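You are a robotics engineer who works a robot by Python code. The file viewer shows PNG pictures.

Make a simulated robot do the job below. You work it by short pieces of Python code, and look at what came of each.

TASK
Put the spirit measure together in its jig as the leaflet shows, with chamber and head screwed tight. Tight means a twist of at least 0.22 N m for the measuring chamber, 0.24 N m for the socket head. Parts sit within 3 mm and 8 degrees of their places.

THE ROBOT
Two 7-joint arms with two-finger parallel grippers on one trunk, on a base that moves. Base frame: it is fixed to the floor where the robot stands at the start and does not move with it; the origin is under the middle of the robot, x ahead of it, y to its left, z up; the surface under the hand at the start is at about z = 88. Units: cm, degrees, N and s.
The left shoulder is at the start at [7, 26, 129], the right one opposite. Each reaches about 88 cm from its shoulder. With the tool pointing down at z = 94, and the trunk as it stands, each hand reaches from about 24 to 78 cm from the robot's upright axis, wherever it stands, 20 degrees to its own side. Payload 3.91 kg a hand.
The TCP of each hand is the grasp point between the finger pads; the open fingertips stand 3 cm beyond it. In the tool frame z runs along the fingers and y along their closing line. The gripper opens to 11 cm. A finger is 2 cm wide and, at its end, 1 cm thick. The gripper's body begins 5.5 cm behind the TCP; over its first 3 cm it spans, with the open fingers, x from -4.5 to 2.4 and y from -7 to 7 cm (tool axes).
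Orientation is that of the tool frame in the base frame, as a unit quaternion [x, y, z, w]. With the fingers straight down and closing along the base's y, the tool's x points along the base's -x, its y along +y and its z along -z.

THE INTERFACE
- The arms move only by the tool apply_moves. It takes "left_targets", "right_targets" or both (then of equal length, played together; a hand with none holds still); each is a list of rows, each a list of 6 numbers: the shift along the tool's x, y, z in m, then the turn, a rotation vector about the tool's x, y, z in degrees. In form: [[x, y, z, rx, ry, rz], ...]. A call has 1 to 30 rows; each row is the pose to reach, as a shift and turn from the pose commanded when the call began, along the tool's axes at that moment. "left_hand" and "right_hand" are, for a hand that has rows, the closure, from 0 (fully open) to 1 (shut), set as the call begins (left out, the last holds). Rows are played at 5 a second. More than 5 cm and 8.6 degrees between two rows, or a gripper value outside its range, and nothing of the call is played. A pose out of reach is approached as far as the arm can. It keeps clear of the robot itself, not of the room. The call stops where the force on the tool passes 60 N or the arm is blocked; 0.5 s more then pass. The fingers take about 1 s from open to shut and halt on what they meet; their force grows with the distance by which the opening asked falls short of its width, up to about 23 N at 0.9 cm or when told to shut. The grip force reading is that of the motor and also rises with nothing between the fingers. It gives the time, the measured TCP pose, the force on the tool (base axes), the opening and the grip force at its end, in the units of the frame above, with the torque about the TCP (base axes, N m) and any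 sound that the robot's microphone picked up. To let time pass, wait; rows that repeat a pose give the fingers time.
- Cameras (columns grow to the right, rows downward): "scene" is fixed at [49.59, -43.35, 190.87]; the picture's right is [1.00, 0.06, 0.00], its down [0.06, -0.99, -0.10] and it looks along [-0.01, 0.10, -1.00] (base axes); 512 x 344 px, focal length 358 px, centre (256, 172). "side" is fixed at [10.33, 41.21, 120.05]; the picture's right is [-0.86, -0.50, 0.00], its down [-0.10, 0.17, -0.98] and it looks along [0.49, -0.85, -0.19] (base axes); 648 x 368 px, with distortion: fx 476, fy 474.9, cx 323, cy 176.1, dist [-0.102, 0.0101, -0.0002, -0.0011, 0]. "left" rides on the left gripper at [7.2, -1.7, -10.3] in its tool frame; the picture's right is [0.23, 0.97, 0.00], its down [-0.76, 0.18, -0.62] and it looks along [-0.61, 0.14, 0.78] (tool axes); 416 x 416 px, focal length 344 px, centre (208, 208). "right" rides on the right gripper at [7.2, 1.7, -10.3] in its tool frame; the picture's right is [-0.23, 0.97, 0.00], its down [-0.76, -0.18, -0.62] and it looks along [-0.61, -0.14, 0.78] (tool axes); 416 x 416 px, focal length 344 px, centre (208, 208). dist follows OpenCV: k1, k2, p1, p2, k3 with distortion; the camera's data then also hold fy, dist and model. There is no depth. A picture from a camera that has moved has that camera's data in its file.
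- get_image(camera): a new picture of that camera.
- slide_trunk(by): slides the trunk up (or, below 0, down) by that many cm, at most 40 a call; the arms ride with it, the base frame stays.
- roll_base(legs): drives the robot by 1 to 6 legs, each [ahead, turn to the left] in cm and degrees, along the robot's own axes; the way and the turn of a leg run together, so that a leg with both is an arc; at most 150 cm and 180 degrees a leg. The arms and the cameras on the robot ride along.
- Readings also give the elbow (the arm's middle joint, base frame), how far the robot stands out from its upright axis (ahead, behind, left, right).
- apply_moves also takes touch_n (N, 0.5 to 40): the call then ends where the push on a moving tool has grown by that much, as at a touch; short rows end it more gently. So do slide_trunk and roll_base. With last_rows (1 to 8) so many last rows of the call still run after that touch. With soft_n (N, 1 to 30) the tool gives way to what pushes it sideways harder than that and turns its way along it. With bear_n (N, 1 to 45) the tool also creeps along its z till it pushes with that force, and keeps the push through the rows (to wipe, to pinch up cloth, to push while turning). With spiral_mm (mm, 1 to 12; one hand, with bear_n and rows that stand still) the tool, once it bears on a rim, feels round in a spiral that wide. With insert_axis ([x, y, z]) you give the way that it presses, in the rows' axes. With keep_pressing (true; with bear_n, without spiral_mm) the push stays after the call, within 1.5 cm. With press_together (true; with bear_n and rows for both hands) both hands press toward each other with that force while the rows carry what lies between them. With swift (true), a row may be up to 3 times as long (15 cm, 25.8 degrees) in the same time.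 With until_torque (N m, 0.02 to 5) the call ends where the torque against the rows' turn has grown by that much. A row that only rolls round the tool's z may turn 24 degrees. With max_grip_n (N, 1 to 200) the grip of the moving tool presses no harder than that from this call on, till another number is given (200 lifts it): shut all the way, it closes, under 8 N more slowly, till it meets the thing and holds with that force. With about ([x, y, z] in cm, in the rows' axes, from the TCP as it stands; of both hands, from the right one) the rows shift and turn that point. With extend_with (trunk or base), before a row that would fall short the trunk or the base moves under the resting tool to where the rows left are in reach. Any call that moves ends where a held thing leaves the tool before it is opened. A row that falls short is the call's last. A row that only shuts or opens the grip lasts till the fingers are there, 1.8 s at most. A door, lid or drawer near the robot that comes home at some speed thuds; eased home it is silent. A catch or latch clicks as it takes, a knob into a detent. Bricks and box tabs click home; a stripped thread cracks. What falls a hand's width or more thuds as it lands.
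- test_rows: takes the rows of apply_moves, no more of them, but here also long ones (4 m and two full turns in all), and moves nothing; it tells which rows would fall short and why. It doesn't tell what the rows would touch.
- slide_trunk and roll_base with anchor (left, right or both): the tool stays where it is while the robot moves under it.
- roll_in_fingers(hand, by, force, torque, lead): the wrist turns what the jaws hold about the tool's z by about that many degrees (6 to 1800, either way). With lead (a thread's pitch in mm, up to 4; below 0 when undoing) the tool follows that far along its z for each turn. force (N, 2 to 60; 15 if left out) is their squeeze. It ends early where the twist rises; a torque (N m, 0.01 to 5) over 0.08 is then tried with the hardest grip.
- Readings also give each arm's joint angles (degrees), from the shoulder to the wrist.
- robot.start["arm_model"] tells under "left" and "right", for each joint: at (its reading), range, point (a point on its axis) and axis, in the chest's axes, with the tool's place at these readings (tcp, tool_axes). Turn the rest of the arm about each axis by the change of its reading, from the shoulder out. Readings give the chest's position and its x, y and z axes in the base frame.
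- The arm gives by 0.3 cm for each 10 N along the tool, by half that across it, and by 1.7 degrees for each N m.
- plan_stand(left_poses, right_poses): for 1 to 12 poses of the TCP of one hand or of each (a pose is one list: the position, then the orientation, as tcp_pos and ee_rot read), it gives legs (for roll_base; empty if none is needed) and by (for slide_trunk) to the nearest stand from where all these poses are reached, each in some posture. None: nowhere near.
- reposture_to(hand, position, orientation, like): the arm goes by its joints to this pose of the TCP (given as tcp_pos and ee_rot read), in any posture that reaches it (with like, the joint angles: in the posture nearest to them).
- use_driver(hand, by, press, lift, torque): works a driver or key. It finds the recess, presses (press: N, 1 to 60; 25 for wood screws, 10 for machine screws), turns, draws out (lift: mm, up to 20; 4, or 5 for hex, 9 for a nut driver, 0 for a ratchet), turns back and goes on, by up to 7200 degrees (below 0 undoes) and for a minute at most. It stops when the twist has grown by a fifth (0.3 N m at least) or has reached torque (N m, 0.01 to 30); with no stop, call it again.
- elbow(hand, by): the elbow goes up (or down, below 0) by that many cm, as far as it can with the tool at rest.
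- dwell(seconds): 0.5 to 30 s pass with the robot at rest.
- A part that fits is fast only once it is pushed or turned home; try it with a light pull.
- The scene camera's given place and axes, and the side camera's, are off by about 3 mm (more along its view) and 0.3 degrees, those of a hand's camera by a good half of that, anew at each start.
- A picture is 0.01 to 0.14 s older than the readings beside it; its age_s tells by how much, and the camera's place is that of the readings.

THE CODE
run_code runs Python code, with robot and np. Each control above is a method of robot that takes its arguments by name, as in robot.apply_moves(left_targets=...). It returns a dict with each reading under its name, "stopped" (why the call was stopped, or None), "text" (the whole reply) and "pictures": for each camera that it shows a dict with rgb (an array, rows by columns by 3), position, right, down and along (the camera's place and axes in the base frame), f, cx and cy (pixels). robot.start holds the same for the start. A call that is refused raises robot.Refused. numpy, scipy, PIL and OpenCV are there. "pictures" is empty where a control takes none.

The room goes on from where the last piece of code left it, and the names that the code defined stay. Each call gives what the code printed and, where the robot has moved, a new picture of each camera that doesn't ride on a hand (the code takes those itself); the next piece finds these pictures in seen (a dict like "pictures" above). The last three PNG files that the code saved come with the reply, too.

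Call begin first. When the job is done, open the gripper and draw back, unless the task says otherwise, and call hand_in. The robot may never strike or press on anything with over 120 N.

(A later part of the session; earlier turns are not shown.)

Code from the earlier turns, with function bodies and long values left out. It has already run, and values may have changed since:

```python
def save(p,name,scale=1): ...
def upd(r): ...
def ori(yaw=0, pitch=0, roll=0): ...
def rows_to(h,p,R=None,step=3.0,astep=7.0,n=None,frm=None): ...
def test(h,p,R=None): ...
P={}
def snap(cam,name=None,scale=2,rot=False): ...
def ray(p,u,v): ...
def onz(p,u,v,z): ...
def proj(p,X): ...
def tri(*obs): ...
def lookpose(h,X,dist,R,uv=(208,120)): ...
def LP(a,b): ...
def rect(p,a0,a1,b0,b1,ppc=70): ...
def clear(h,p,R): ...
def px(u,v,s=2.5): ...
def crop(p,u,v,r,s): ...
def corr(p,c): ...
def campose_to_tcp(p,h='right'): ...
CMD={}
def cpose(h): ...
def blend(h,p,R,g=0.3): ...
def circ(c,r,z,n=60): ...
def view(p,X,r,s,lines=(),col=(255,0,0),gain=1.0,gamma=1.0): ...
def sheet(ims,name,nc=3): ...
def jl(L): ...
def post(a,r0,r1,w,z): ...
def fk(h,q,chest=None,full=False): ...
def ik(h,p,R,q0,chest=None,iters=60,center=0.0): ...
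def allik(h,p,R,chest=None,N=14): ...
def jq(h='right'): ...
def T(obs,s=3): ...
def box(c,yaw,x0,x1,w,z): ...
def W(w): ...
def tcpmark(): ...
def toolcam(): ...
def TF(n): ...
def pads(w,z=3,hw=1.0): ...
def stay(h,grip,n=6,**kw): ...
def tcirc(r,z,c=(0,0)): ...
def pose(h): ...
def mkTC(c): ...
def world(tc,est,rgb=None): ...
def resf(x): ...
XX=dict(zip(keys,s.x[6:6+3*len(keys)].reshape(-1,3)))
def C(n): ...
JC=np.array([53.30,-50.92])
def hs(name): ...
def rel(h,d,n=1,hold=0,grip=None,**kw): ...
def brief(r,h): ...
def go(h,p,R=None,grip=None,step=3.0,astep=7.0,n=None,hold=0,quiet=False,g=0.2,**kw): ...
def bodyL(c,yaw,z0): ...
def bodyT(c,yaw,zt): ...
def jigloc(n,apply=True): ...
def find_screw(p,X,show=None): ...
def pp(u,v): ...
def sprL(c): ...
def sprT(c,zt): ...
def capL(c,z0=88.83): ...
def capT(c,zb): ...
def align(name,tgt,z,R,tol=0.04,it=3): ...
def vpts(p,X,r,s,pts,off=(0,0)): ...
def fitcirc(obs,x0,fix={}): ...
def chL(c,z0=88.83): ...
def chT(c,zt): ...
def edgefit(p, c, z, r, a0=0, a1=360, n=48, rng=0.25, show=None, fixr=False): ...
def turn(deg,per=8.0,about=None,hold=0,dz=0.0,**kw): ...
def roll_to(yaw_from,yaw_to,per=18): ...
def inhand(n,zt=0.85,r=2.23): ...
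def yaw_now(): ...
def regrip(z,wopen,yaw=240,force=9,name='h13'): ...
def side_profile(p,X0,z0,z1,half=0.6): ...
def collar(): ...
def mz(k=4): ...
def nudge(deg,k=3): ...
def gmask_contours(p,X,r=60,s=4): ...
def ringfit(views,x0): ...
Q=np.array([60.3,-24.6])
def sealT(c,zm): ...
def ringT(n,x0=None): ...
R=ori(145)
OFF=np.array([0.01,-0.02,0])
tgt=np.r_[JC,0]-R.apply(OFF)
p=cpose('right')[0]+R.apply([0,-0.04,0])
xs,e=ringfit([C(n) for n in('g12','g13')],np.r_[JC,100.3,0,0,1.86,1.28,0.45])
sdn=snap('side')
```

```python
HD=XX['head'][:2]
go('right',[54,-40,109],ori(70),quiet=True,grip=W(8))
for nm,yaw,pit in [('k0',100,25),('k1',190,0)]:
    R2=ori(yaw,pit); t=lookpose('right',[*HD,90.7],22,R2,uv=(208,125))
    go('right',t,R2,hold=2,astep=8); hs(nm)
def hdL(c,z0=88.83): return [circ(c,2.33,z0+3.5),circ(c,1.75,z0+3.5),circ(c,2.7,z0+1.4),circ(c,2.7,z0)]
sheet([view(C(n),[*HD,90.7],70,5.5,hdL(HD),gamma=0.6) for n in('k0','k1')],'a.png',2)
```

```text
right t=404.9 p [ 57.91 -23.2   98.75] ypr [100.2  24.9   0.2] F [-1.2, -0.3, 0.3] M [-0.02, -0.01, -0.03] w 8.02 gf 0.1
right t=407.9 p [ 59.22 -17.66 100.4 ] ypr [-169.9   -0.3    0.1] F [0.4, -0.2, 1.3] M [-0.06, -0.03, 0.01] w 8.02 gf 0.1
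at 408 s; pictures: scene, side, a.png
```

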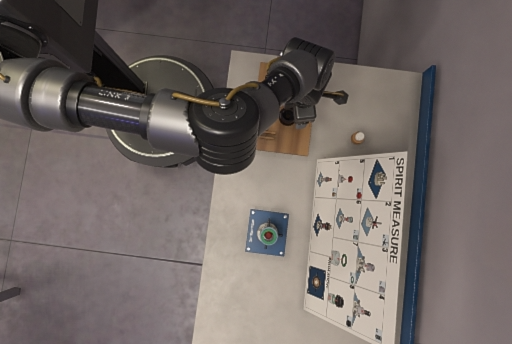

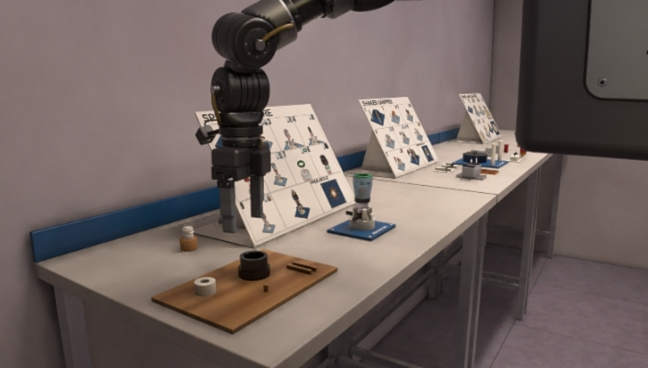

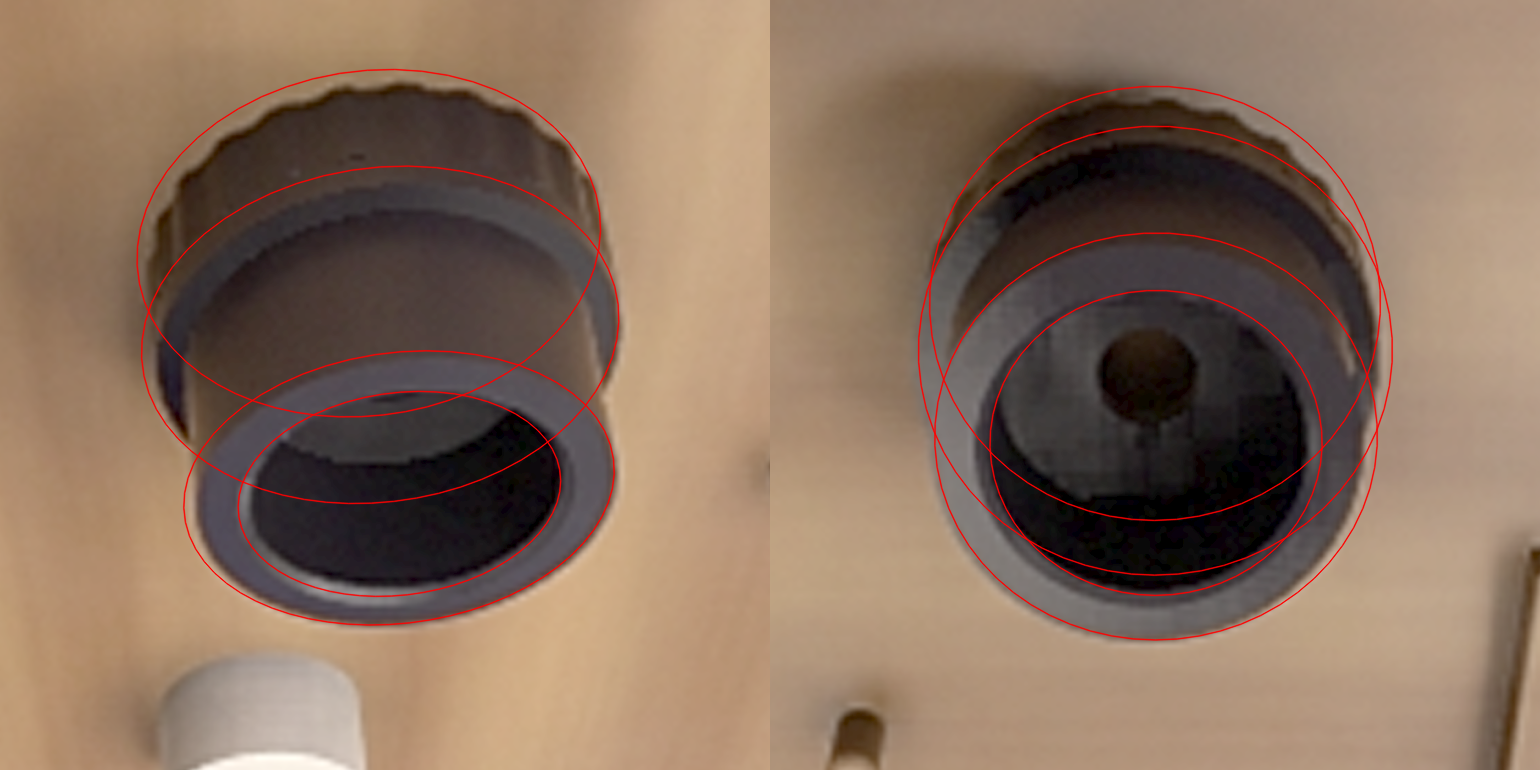

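```python
X=[*HD,90.7]
o=vpts(C('k0'),X,70,5.5,[(197,510),(230,578),(300,617),(380,627),(470,610),(560,565),(613,480),(420,360),(300,388)])+vpts(C('k1'),X,70,5.5,[(928,450),(960,548),(1040,615),(1150,640),(1260,610),(1335,535),(1365,440),(1150,243)],(770,0))
xh,e=fitcirc(o,[*HD,92.4,2.25]); print(xh,e); HD=xh[:2]; HT=xh[2]
R=ori(190)
go('right',[*HD,98],R,grip=W(6.6),hold=1,quiet=True)
go('right',[*HD,93.95],R,step=1.0,hold=2,touch_n=3)
hs('k2'); zt=P['k2']['est'][0][2]-HT; print(zt,edgefit(TF('k2'),(0,0),zt,2.25,a0=90,a1=270,rng=0.25))
def hdT(c,zt): return [tcirc(2.25,zt,c),tcirc(1.83,zt,c),tcirc(2.6,zt+3.57,c)]
sheet([view(TF('k2'),[0,0,2.5],100,4,hdT((0,0),zt),gamma=0.6)],'a.png',1)
```

```text
[ 57.266 -17.43   92.308   2.281] 0.044
right t=411.1 p [ 57.14 -17.42  93.94] ypr [-169.9   -0.2    0.1] F [-1.2, 0.2, 0.4] M [0.03, 0.0, 0.0] w 6.56 gf 0.2
1.6228509895719014 (array([-0.011,  0.119,  2.295]), 48, np.float64(0.006))
at 411 s; pictures: scene, side, a.png
```

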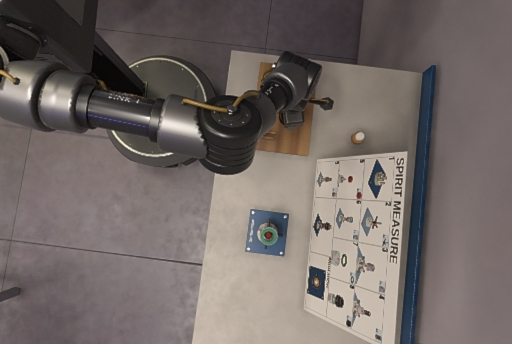

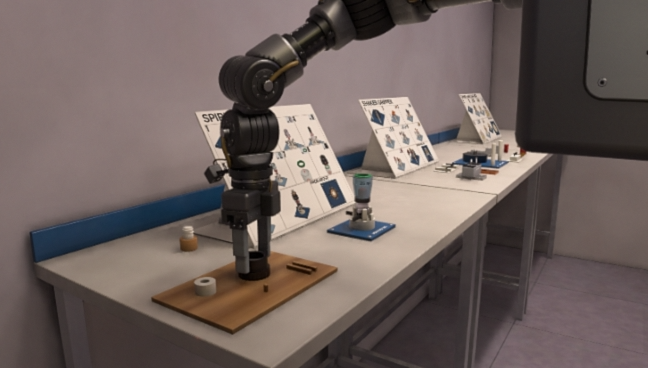

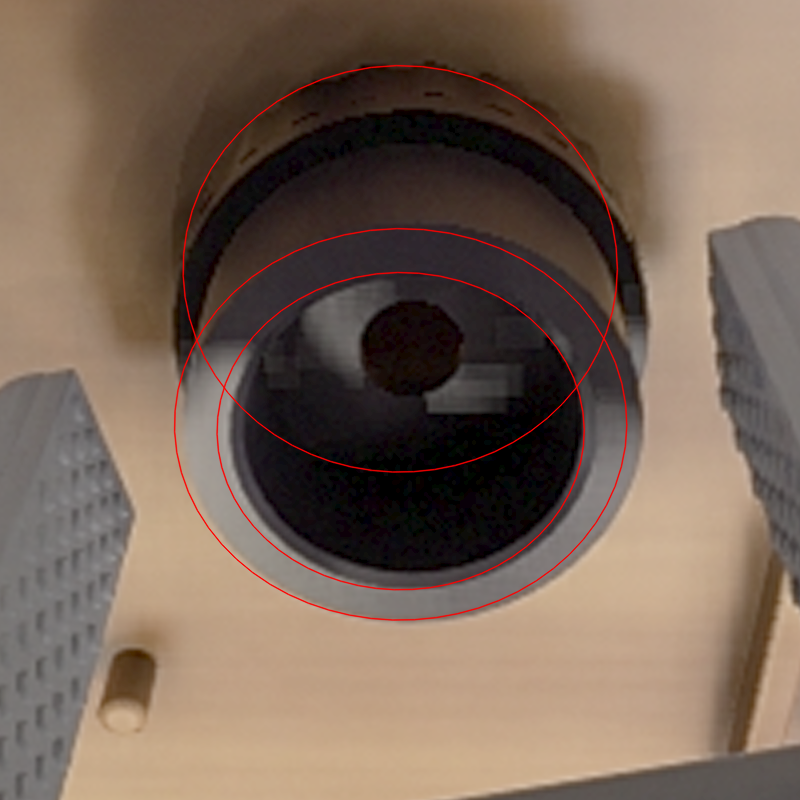

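```python
p,Rc=cpose('right'); go('right',p+Rc.apply([0,0.11,0]),R,n=1,hold=1,g=0,quiet=True)
stay('right',1.0,n=6,max_grip_n=20)
hs('k3'); zg=P['k3']['est'][0][2]; print(zg)
rel('right',[0,0,4],n=4,hold=1)
hs('k4'); o=edgefit(TF('k4'),(0,0),zg-HT,2.28,a0=110,a1=250,rng=0.25,fixr=True); o2=edgefit(TF('k4'),(0,0),zg-HT,2.28,rng=0.2); print(o,o2)
sheet([view(TF(n),[0,0,2.5],90,4,hdT((0,0),zg-HT),gamma=0.6) for n in('k3','k4')],'a.png',2)
go('right',[*HD,110],ori(190),quiet=True)
```

```text
right t=414.0 p [ 57.24 -17.62  93.93] ypr [-170.    -0.1   -0.1] F [0.0, -1.3, -0.3] M [-0.03, 0.0, 0.01] w 4.49 gf 18.3
93.91630986740601
right t=415.2 p [ 57.27 -17.34  98.02] ypr [-170.    -0.1   -0.1] F [-0.1, -0.8, -0.6] M [0.01, 0.03, -0.02] w 4.49 gf 18.0
(array([-0.078, -0.015,  2.28 ]), 48, np.float64(0.008)) (array([-0.069, -0.013,  2.288]), 42, np.float64(0.007))
at 417 s; pictures: scene, side, a.png
```

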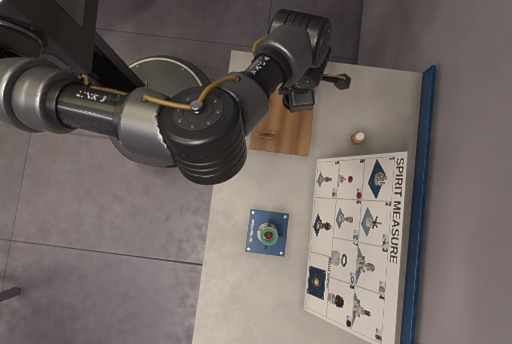

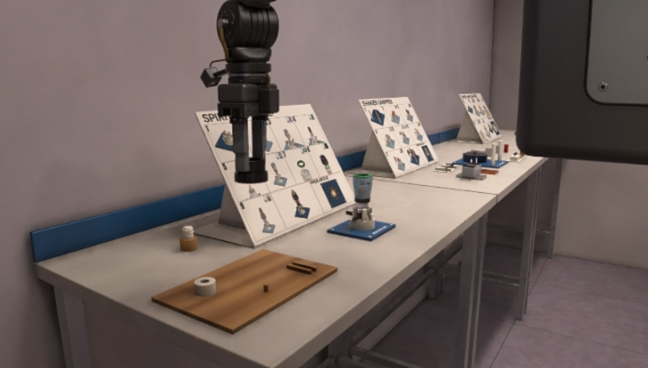

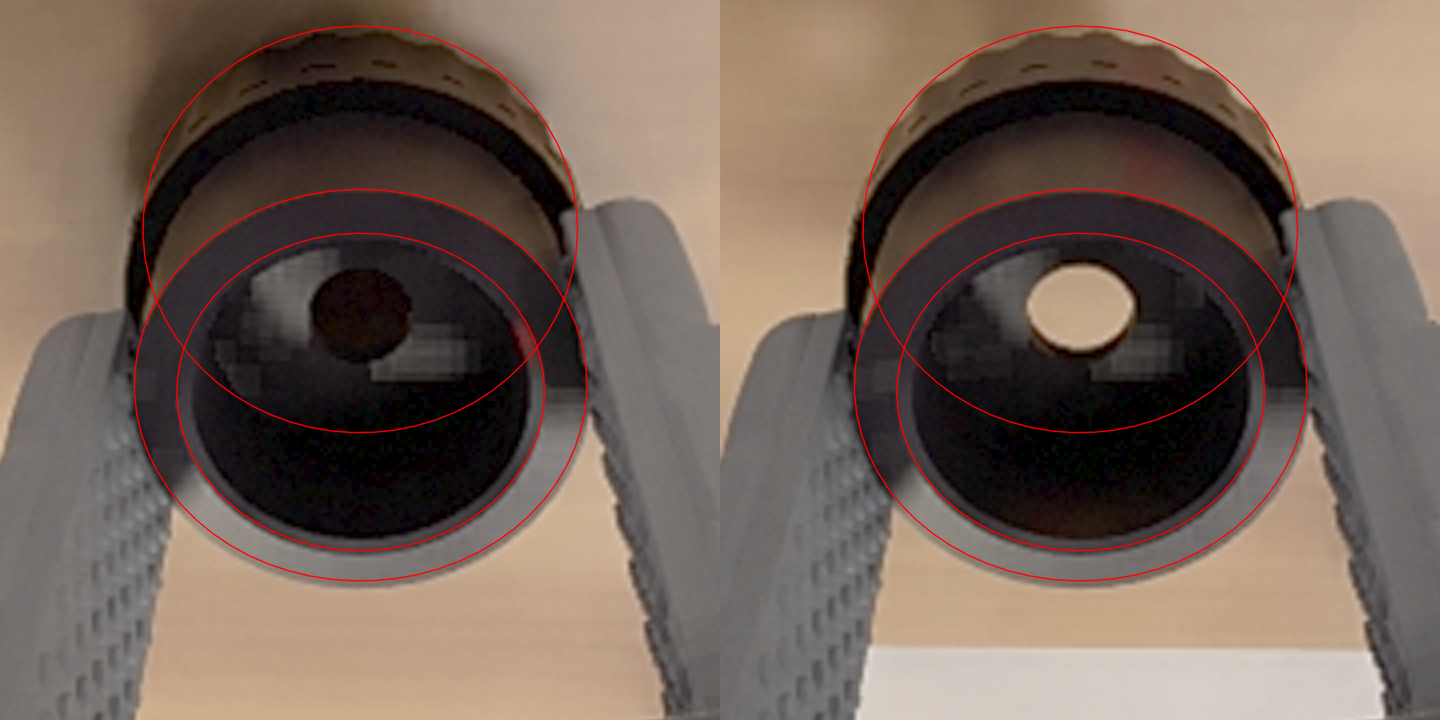

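```python
r=upd(robot.slide_trunk(by=4.5)); CMD['right']=pose('right'); brief(r,'right')
OFF=np.array([-0.07,-0.015,0]); R=ori(235); tgt=np.r_[JC,0]-R.apply(OFF)
go('right',tgt+[0,0,111],R,quiet=True,step=2.5)
go('right',tgt+[0,0,106.2],R,step=1.0,hold=3,touch_n=2.5); jq()
align('k5',tgt,106.2,R,tol=0.05,it=3)
sdn=snap('side')
sheet([view(C('k5'),[*JC,100.4],120,3,[circ(JC,2.23,100.38),circ(JC,2.6,101.1)],gamma=0.8),view(sdn,[*JC,100],30,12)],'a.png',2)
```

```text
right t=417.8 p [ 57.29 -17.52 114.47] ypr [-170.    -0.    -0.1] F [0.5, 0.4, -0.3] M [-0.01, 0.0, 0.01] w 4.49 gf 17.7
right t=423.9 p [ 53.32 -50.86 106.37] ypr [-125.2    0.2    0. ] F [1.4, 0.3, -0.6] M [0.02, 0.05, -0.01] w 4.49 gf 18.2
   q [100.6, 52.9, -125.7, 79.9, -64.3, 10.9, -117.4] chest z 139.17
  jigloc k5 ['B', 'D'] est [ 53.32 -50.8  106.34] -> [ 53.36 -50.81 106.3 ] drot [-0.01 -0.02  0.01] res 0.17
   err [0.01 0.06]
  jigloc k5 ['B', 'D'] est [ 53.32 -50.81 106.35] -> [ 53.36 -50.82 106.31] drot [-0.01 -0.02  0.01] res 0.14
   err [0.01 0.05]
  jigloc k5 ['B', 'D'] est [ 53.22 -50.87 106.14] -> [ 53.26 -50.86 106.18] drot [ 0.01 -0.02  0.02] res 0.22
   err [-0.09  0.02]
at 426 s; pictures: scene, side, a.png
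```

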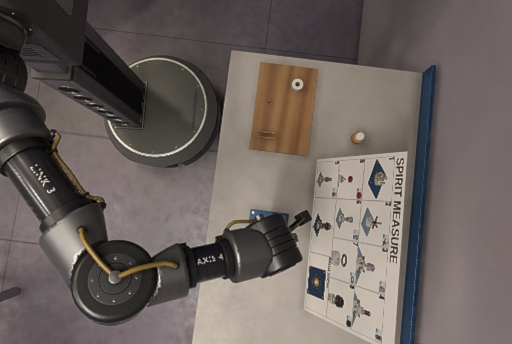

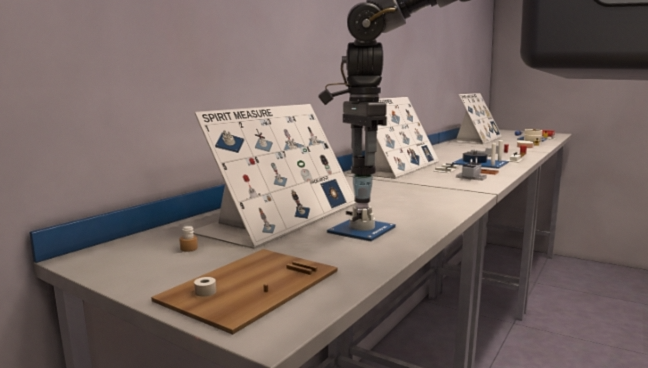

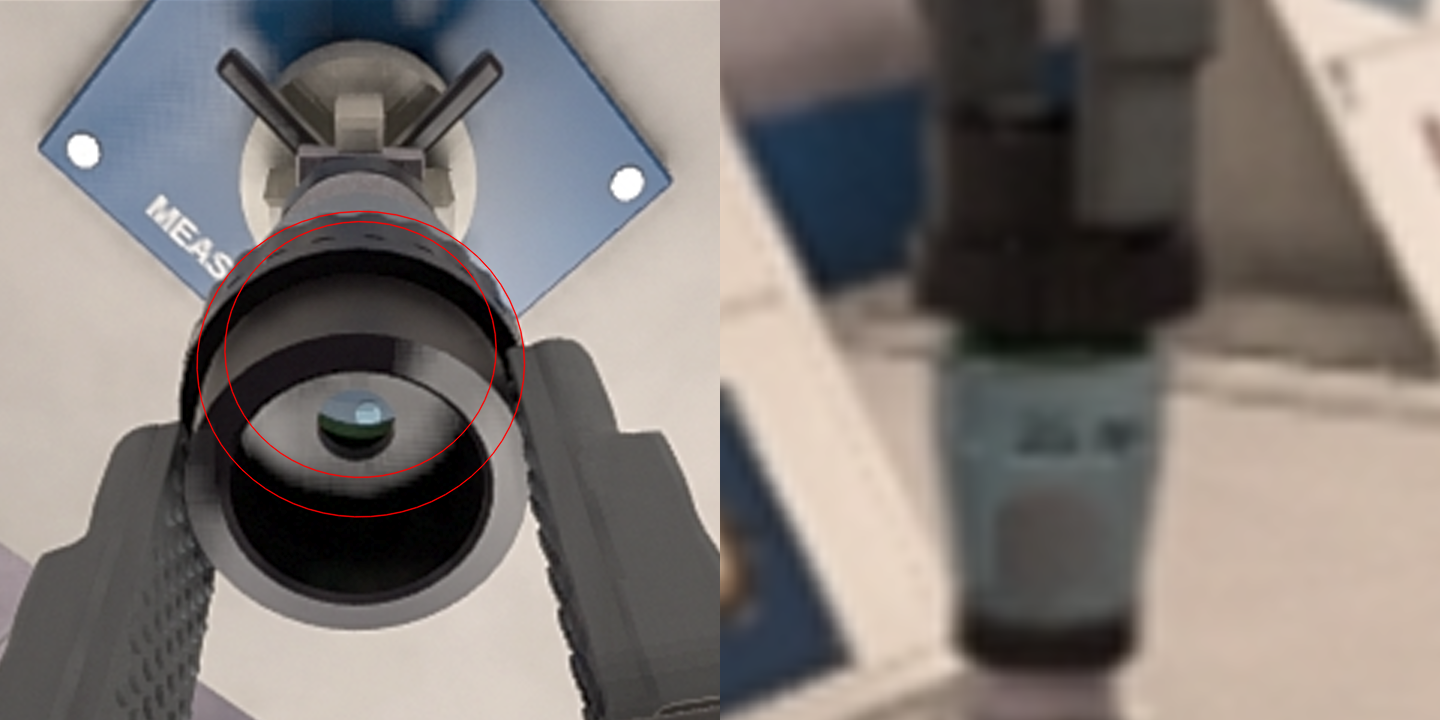

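```python
p=cpose('right')[0]+[0.05,0,0]
r=go('right',[p[0],p[1],104.2],R,step=0.08,touch_n=3,g=0)
r=rel('right',[0,0,-0.1],n=1,hold=4,g=0)
hs('k6'); jigloc('k6'); sdn=snap('side')
print(edgefit(TF('k6'),(0,0),zg-HT,2.28,rng=0.2))
sheet([view(C('k6'),[*JC,100.4],120,3,[],gamma=0.8),view(sdn,[*JC,100],30,12)],'a.png',2)
```

```text
right t=429.3 p [ 53.34 -50.95 105.11] ypr [-125.2    0.2    0. ] F [0.3, 0.0, 0.5] M [0.0, 0.01, -0.01] w 4.49 gf 18.4
    stopped in row 16 (right hand): the force on the tool changed by as much as was asked; the commanded pose now lies on the row's line, as far along as the tool got
right t=430.4 p [ 53.32 -50.94 105.1 ] ypr [-125.2    0.1    0.2] F [0.8, -0.4, 2.6] M [0.0, -0.01, -0.03] w 4.49 gf 18.0
  jigloc k6 ['B', 'D'] est [ 53.3  -50.92 105.11] -> [ 53.3  -50.9  105.16] drot [0.02 0.   0.02] res 0.21
(array([-0.065, -0.008,  2.288]), 43, np.float64(0.008))
at 430 s; pictures: scene, side, a.png
```

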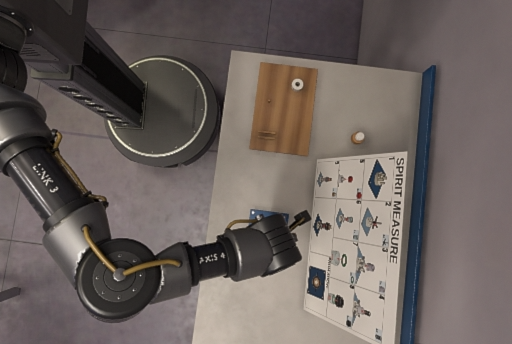

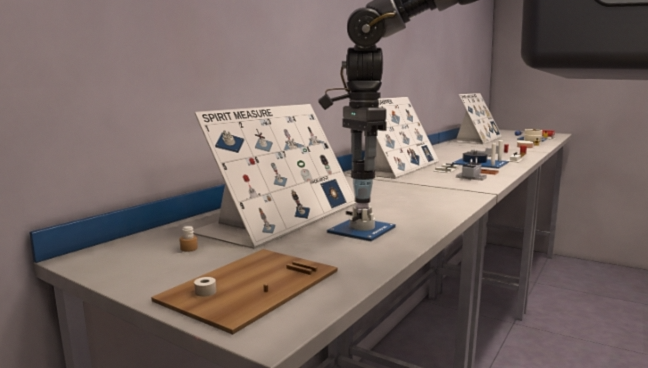

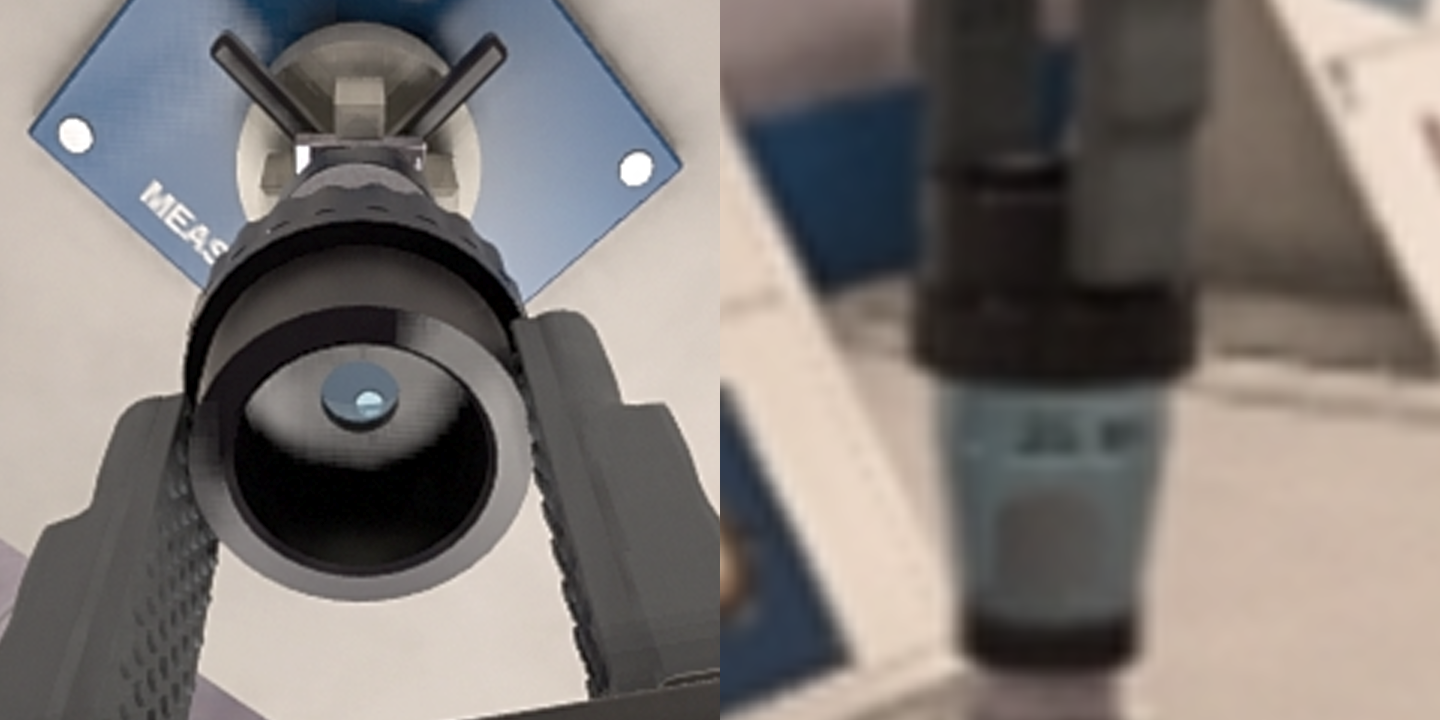

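```python
for i in range(2):
    r=turn(120,per=6,about=[-0.065,-0.01,0],bear_n=4,until_torque=0.12)
    hs('k7'); e=jigloc('k7'); print(edgefit(TF('k7'),(0,0),zg-HT,2.28,rng=0.2))
    if r['stopped']: break
jq(); sdn=snap('side')
sheet([view(C('k7'),[*JC,100.4],120,3,[],gamma=0.8),view(sdn,[*JC,100],30,12)],'a.png',2)
```

```text
right t=435.3 p [ 53.21 -50.9  105.09] ypr [114.8   0.1  -0.4] F [0.4, 1.2, 3.3] M [0.18, -0.01, 0.03] w 4.49 gf 18.4
  jigloc k7 ['C'] est [ 53.22 -50.92 105.14] -> [ 53.21 -50.99 105.1 ] drot [-0.04  0.01 -0.01] res 0.16
(array([-0.063, -0.011,  2.282]), 44, np.float64(0.006))
right t=439.7 p [ 53.12 -51.03 105.  ] ypr [-4.9 -0.   0.2] F [0.7, 1.5, 2.7] M [0.14, 0.04, 0.02] w 4.49 gf 17.9
  jigloc k7 ['A', 'C'] est [ 53.15 -50.89 105.04] -> [ 53.11 -50.89 105.04] drot [ 0.01  0.02 -0.01] res 0.07
(array([-0.055, -0.012,  2.294]), 43, np.float64(0.008))
   q [77.4, 55.6, -83.7, 72.9, -83.9, -5.3, 111.6] chest z 139.17
at 440 s; pictures: scene, side, a.png
```

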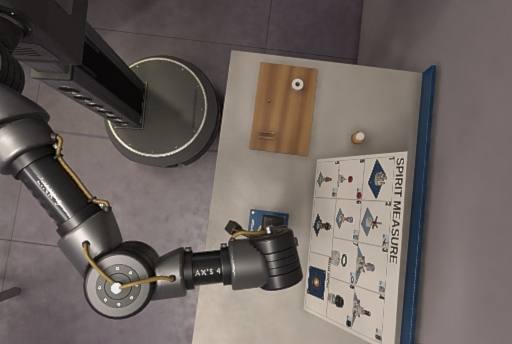

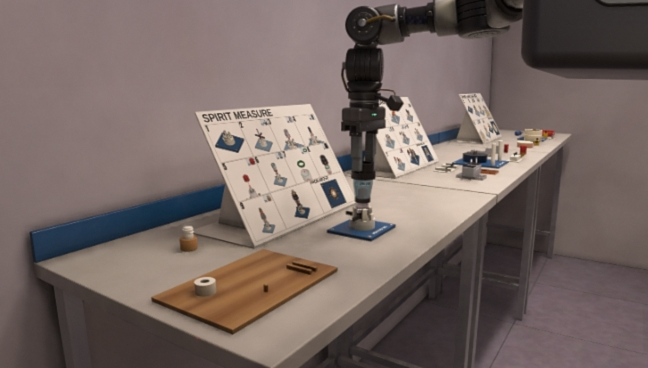

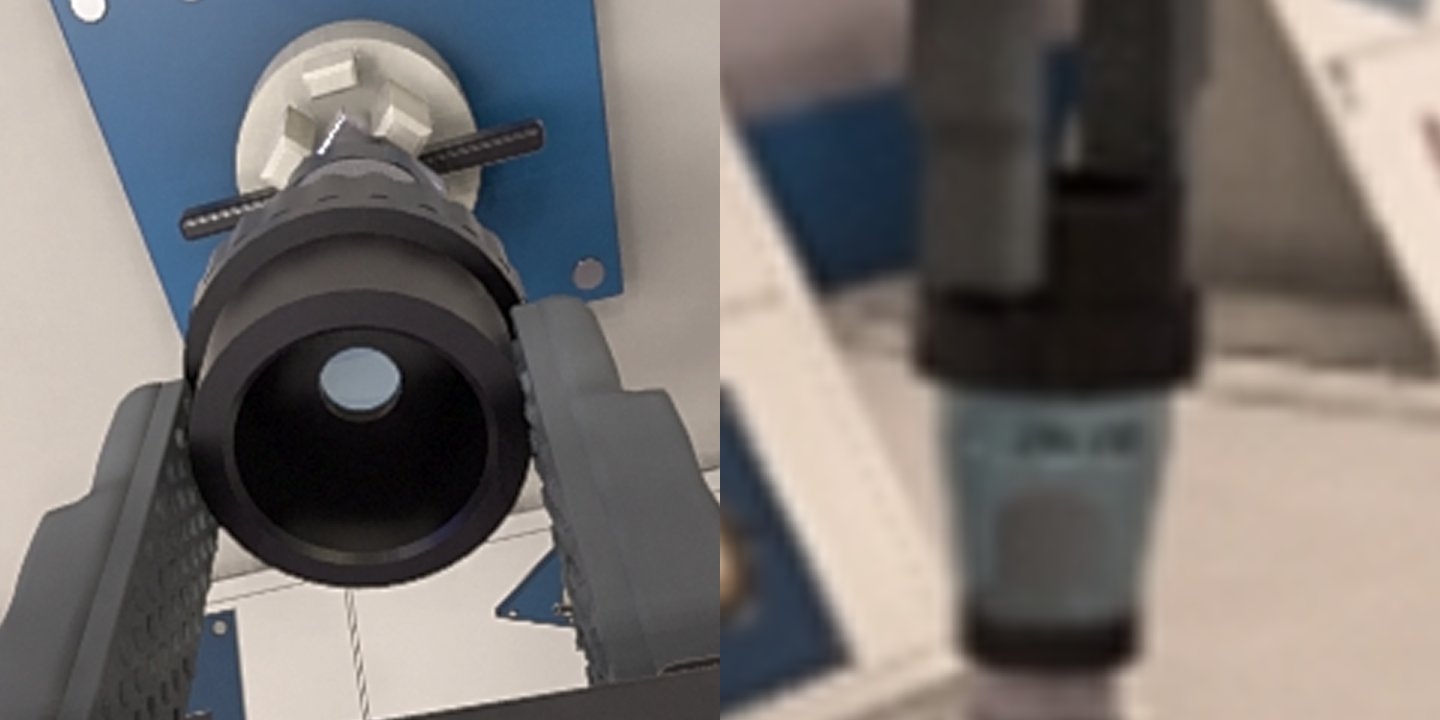

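```python
def headz():
    zs,v=side_profile(snap('side'),2.5,98.6,101.0); g=np.clip(-np.gradient(v),0,None)**3; return round(float((zs*g).sum()/g.sum()),3)
def stroke(z,tag):
    regrip(z,6.7,name=tag+'a')
    stay('right',1.0,n=5,max_grip_n=10)
    hs(tag+'b'); o=edgefit(TF(tag+'b'),(0,0),1.61,2.28,rng=0.2); print('   inhand',o,'headz',headz())
    for i in range(2):
        r=turn(120,per=5,about=[np.clip(o[0][0],-0.08,0.08),0,0],bear_n=3,until_torque=0.12); print('headz',headz())
        if r['stopped']: break
    hs(tag+'c'); jigloc(tag+'c'); sdn=snap('side')
    sheet([view(C(tag+'b'),[*JC,100.4],120,2.2,[],gamma=0.8),view(C(tag+'c'),[*JC,100.4],120,2.2,[],gamma=0.8),view(sdn,[*JC,99],33,8)],'a.png',3)
    return r
print('headz',headz())
r=stroke(105.0,'k8')
```

```text
headz 99.632
right t=441.1 p [ 53.12 -50.9  104.8 ] ypr [-4.9 -0.1  0.2] F [-0.9, 0.1, -0.5] M [-0.01, -0.02, 0.01] w 6.69 gf 0.2
right t=444.9 p [ 53.31 -50.9  105.17] ypr [-119.7    0.1    0.2] F [0.3, -1.0, -1.1] M [-0.02, 0.02, 0.01] w 6.69 gf 0.1
  jigloc k8a ['B', 'D'] est [ 53.31 -50.9  105.13] -> [ 53.37 -50.89 105.13] drot [ 0.01 -0.03  0.01] res 0.08
   err [0.07 0.03]
  jigloc k8a ['B', 'D'] est [ 53.23 -50.87 105.05] -> [ 53.29 -50.9  105.07] drot [-0.02 -0.03  0.01] res 0.15
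   err [-0.01  0.02]
right t=449.1 p [ 53.38 -50.92 104.94] ypr [-120.2    0.1    0.1] F [-0.3, 0.3, -0.1] M [0.01, 0.01, 0.0] w 4.45 gf 8.9
   inhand (array([ 0.007, -0.019,  2.295]), 45, np.float64(0.009)) headz 99.759
right t=454.4 p [ 53.13 -50.99 104.96] ypr [119.5   0.1  -0.4] F [0.9, 0.3, 3.6] M [0.05, 0.0, 0.02] w 4.45 gf 9.1
headz 99.605
right t=459.7 p [ 53.21 -51.01 104.83] ypr [-0.2  0.1  0.1] F [0.7, 1.5, 2.4] M [0.16, -0.02, 0.05] w 4.45 gf 8.8
headz 99.508
no screws
at 460 s; pictures: scene, side, a.png
```

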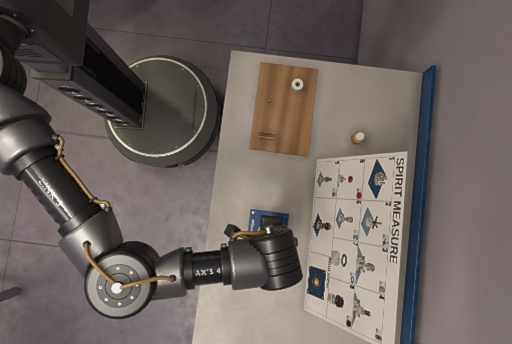

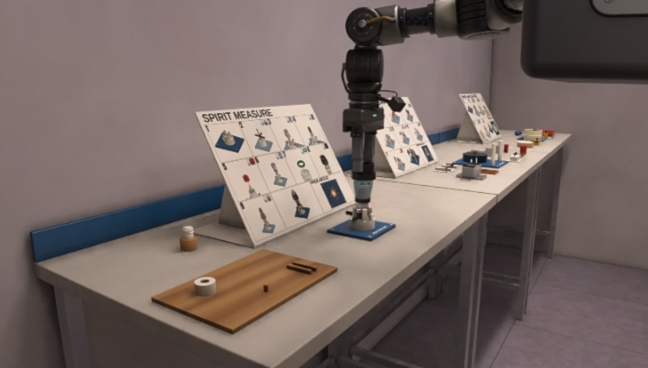

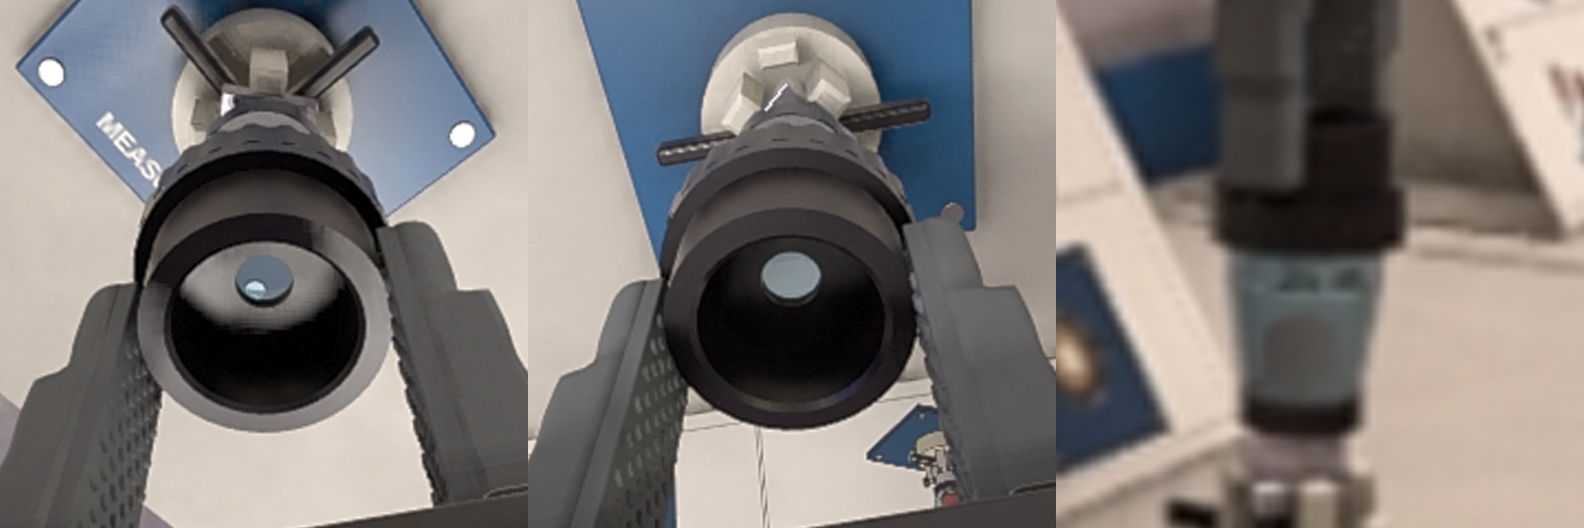

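```python
r=stroke(104.85,'k9')
```

```text
right t=460.8 p [ 53.34 -51.06 104.65] ypr [-0.2  0.1  0.1] F [-0.1, -0.7, 0.4] M [0.01, -0.02, -0.04] w 6.69 gf 0.1
right t=464.6 p [ 53.3  -50.81 105.01] ypr [-119.7    0.2    0. ] F [-0.5, 0.3, -0.5] M [-0.01, -0.04, -0.03] w 6.69 gf 0.1
  jigloc k9a ['B', 'D'] est [ 53.22 -50.73 104.8 ] -> [ 53.3  -50.83 104.86] drot [-0.06 -0.04  0.  ] res 0.33
   err [-0.    0.09]
  jigloc k9a ['B', 'D'] est [ 53.11 -50.9  104.9 ] -> [ 53.23 -50.94 104.89] drot [-0.03 -0.06 -0.01] res 0.13
   err [-0.07 -0.02]
right t=468.8 p [ 53.23 -50.97 104.91] ypr [-119.9    0.3   -0. ] F [-0.6, 0.8, 0.9] M [0.02, 0.03, 0.0] w 4.47 gf 8.7
   inhand (array([ 0.049, -0.008,  2.282]), 46, np.float64(0.007)) headz 99.637
right t=474.1 p [ 53.27 -50.84 104.81] ypr [120.1  -0.    0. ] F [0.8, -0.7, 3.8] M [0.09, -0.07, 0.03] w 4.47 gf 8.8
headz 99.482
right t=479.4 p [ 53.25 -50.91 104.78] ypr [-0.1 -0.2 -0. ] F [1.3, -1.1, 3.2] M [-0.02, -0.01, 0.04] w 4.47 gf 9.1
headz 99.364
no screws
at 479 s; pictures: scene, side, a.png
```

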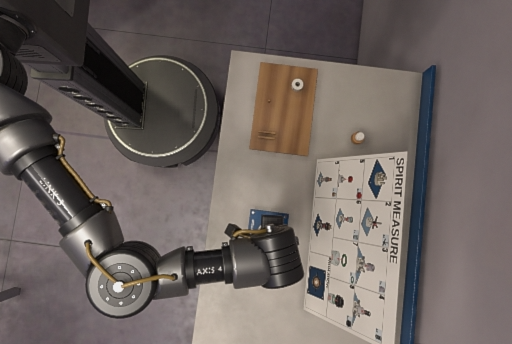

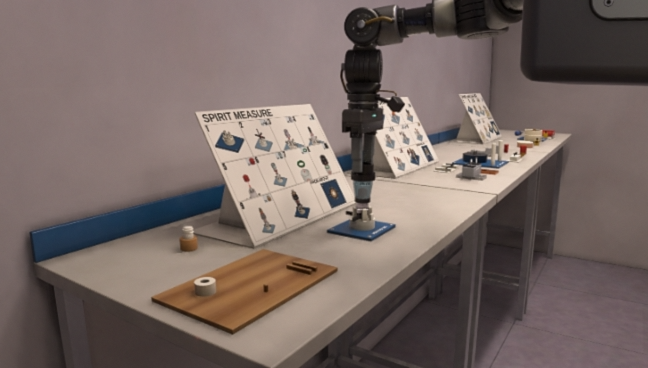

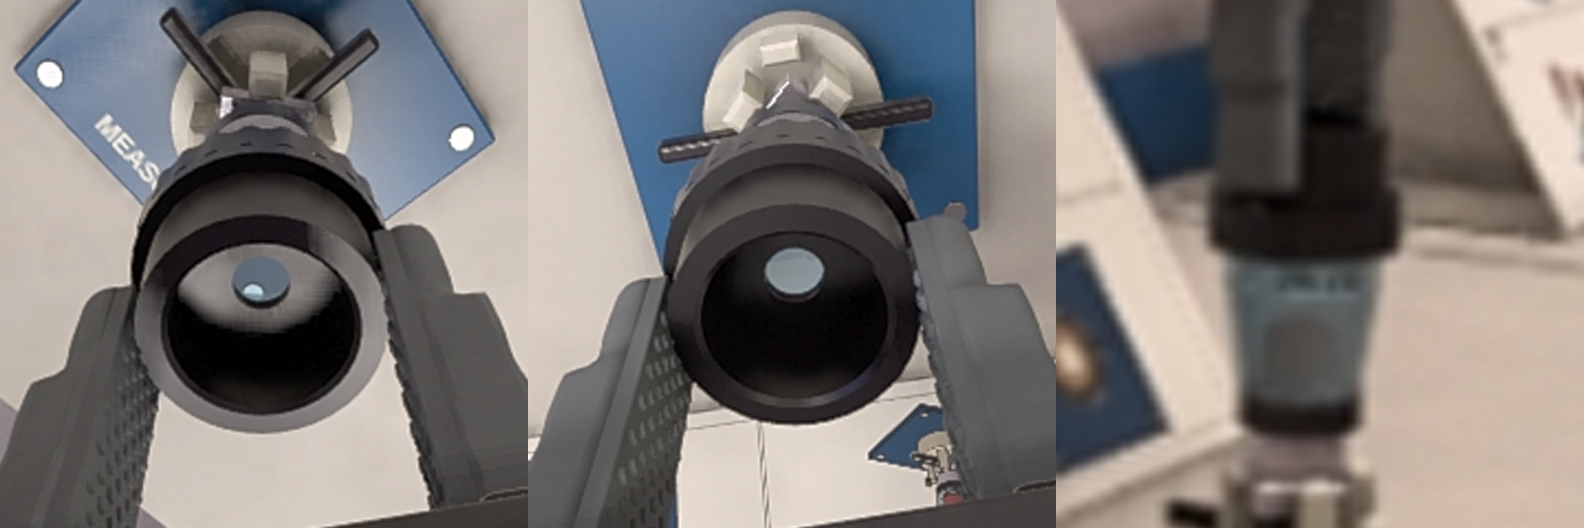

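```python
r=stroke(104.7,'k10')
```

```text
right t=480.5 p [ 53.35 -50.97 104.84] ypr [-0.2 -0.2 -0. ] F [-0.1, 0.2, -0.4] M [0.0, 0.03, 0.03] w 6.66 gf 0.1
right t=484.4 p [ 53.21 -50.89 104.6 ] ypr [-119.3   -0.2    0.1] F [0.2, -0.5, 0.3] M [-0.01, 0.04, 0.0] w 6.66 gf 0.1
  jigloc k10a ['B', 'D'] est [ 53.23 -50.89 104.54] -> [ 53.29 -50.86 104.58] drot [ 0.02 -0.03  0.02] res 0.25
   err [-0.01  0.06]
right t=487.6 p [ 53.24 -50.85 104.75] ypr [-120.1   -0.2    0.1] F [-0.6, 0.6, 1.6] M [0.06, 0.02, -0.01] w 4.48 gf 8.2
   inhand (array([-0.092, -0.028,  2.317]), 45, np.float64(0.008)) headz 99.42
right t=492.8 p [ 53.32 -51.07 104.48] ypr [120.   -0.1  -0.5] F [0.4, 0.8, 2.1] M [0.06, -0.02, -0.01] w 4.48 gf 8.5
headz 99.394
right t=498.1 p [ 53.2  -50.87 104.44] ypr [ 0.  -0.1  0.1] F [0.3, 0.4, 2.0] M [0.14, 0.02, 0.05] w 4.48 gf 8.5
headz 99.257
no screws
at 498 s; pictures: scene, side, a.png
```

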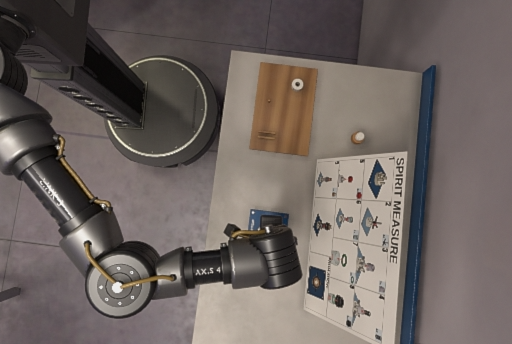

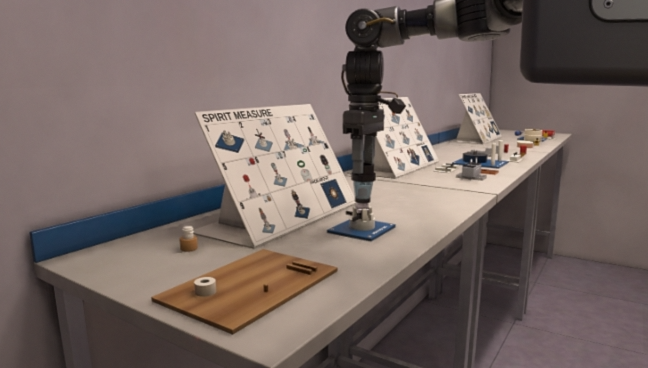

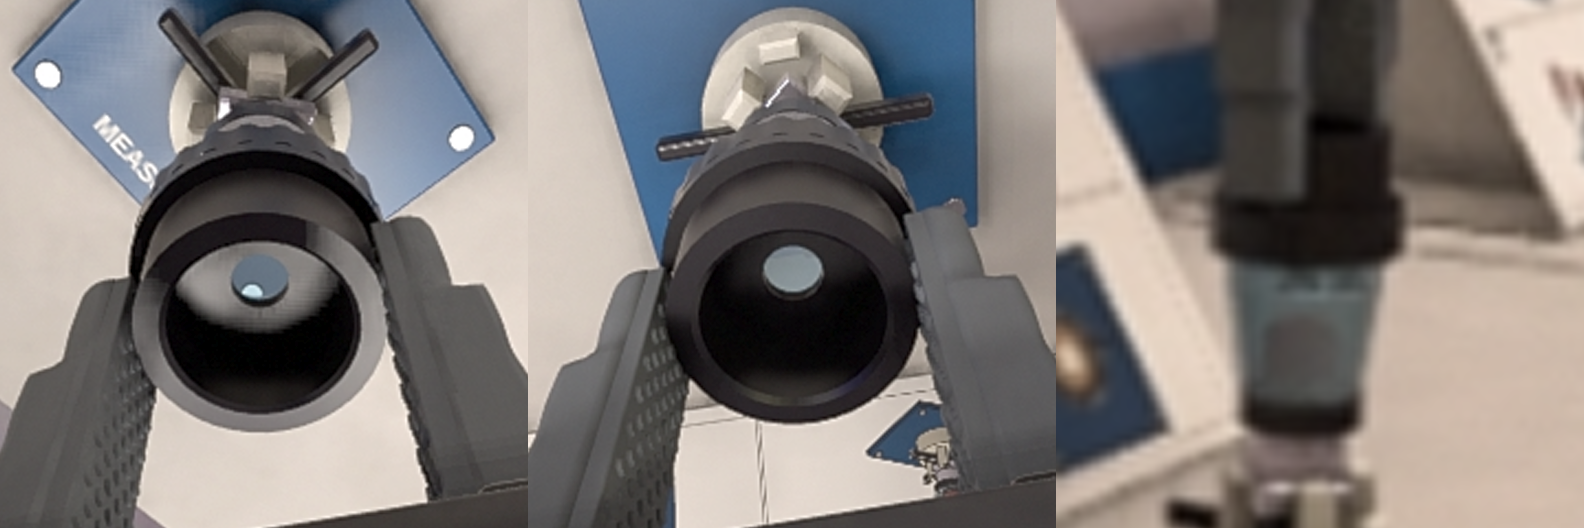

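```python
r=stroke(104.6,'k11')
```

```text
right t=499.4 p [ 53.23 -50.83 104.37] ypr [-0.1 -0.1  0.1] F [0.7, -0.2, 0.3] M [0.04, 0.02, 0.01] w 6.7 gf 0.0
right t=503.3 p [ 53.22 -51.01 104.71] ypr [-119.8    0.1    0.1] F [0.5, 0.3, 0.3] M [-0.02, -0.02, 0.01] w 6.7 gf 0.0
  jigloc k11a ['B', 'D'] est [ 53.29 -50.99 104.67] -> [ 53.34 -50.98 104.68] drot [ 0.   -0.03  0.01] res 0.13
   err [ 0.04 -0.06]
  jigloc k11a ['B', 'D'] est [ 53.27 -51.   104.66] -> [ 53.32 -51.   104.67] drot [ 0.   -0.03  0.01] res 0.12
   err [ 0.02 -0.08]
right t=507.5 p [ 53.32 -50.98 104.67] ypr [-119.8    0.1    0.2] F [-0.5, 0.4, -0.7] M [0.04, 0.02, -0.01] w 4.49 gf 8.7
   inhand (array([ 0.008, -0.019,  2.294]), 46, np.float64(0.008)) headz 99.477
right t=512.8 p [ 53.14 -50.97 104.54] ypr [146.6  -0.1  -0.1] F [-0.9, -0.4, 0.4] M [0.01, -0.02, 0.01] w 4.49 gf 9.3
    stopped in row 20 (right hand): the torque grew by the amount asked; the commanded pose is now the measured one
headz 99.262
  jigloc k11c ['A', 'C'] est [ 53.2  -50.95 104.55] -> [ 53.23 -50.98 104.57] drot [-0.02 -0.02  0.  ] res 0.09
at 513 s; pictures: scene, side, a.png
```

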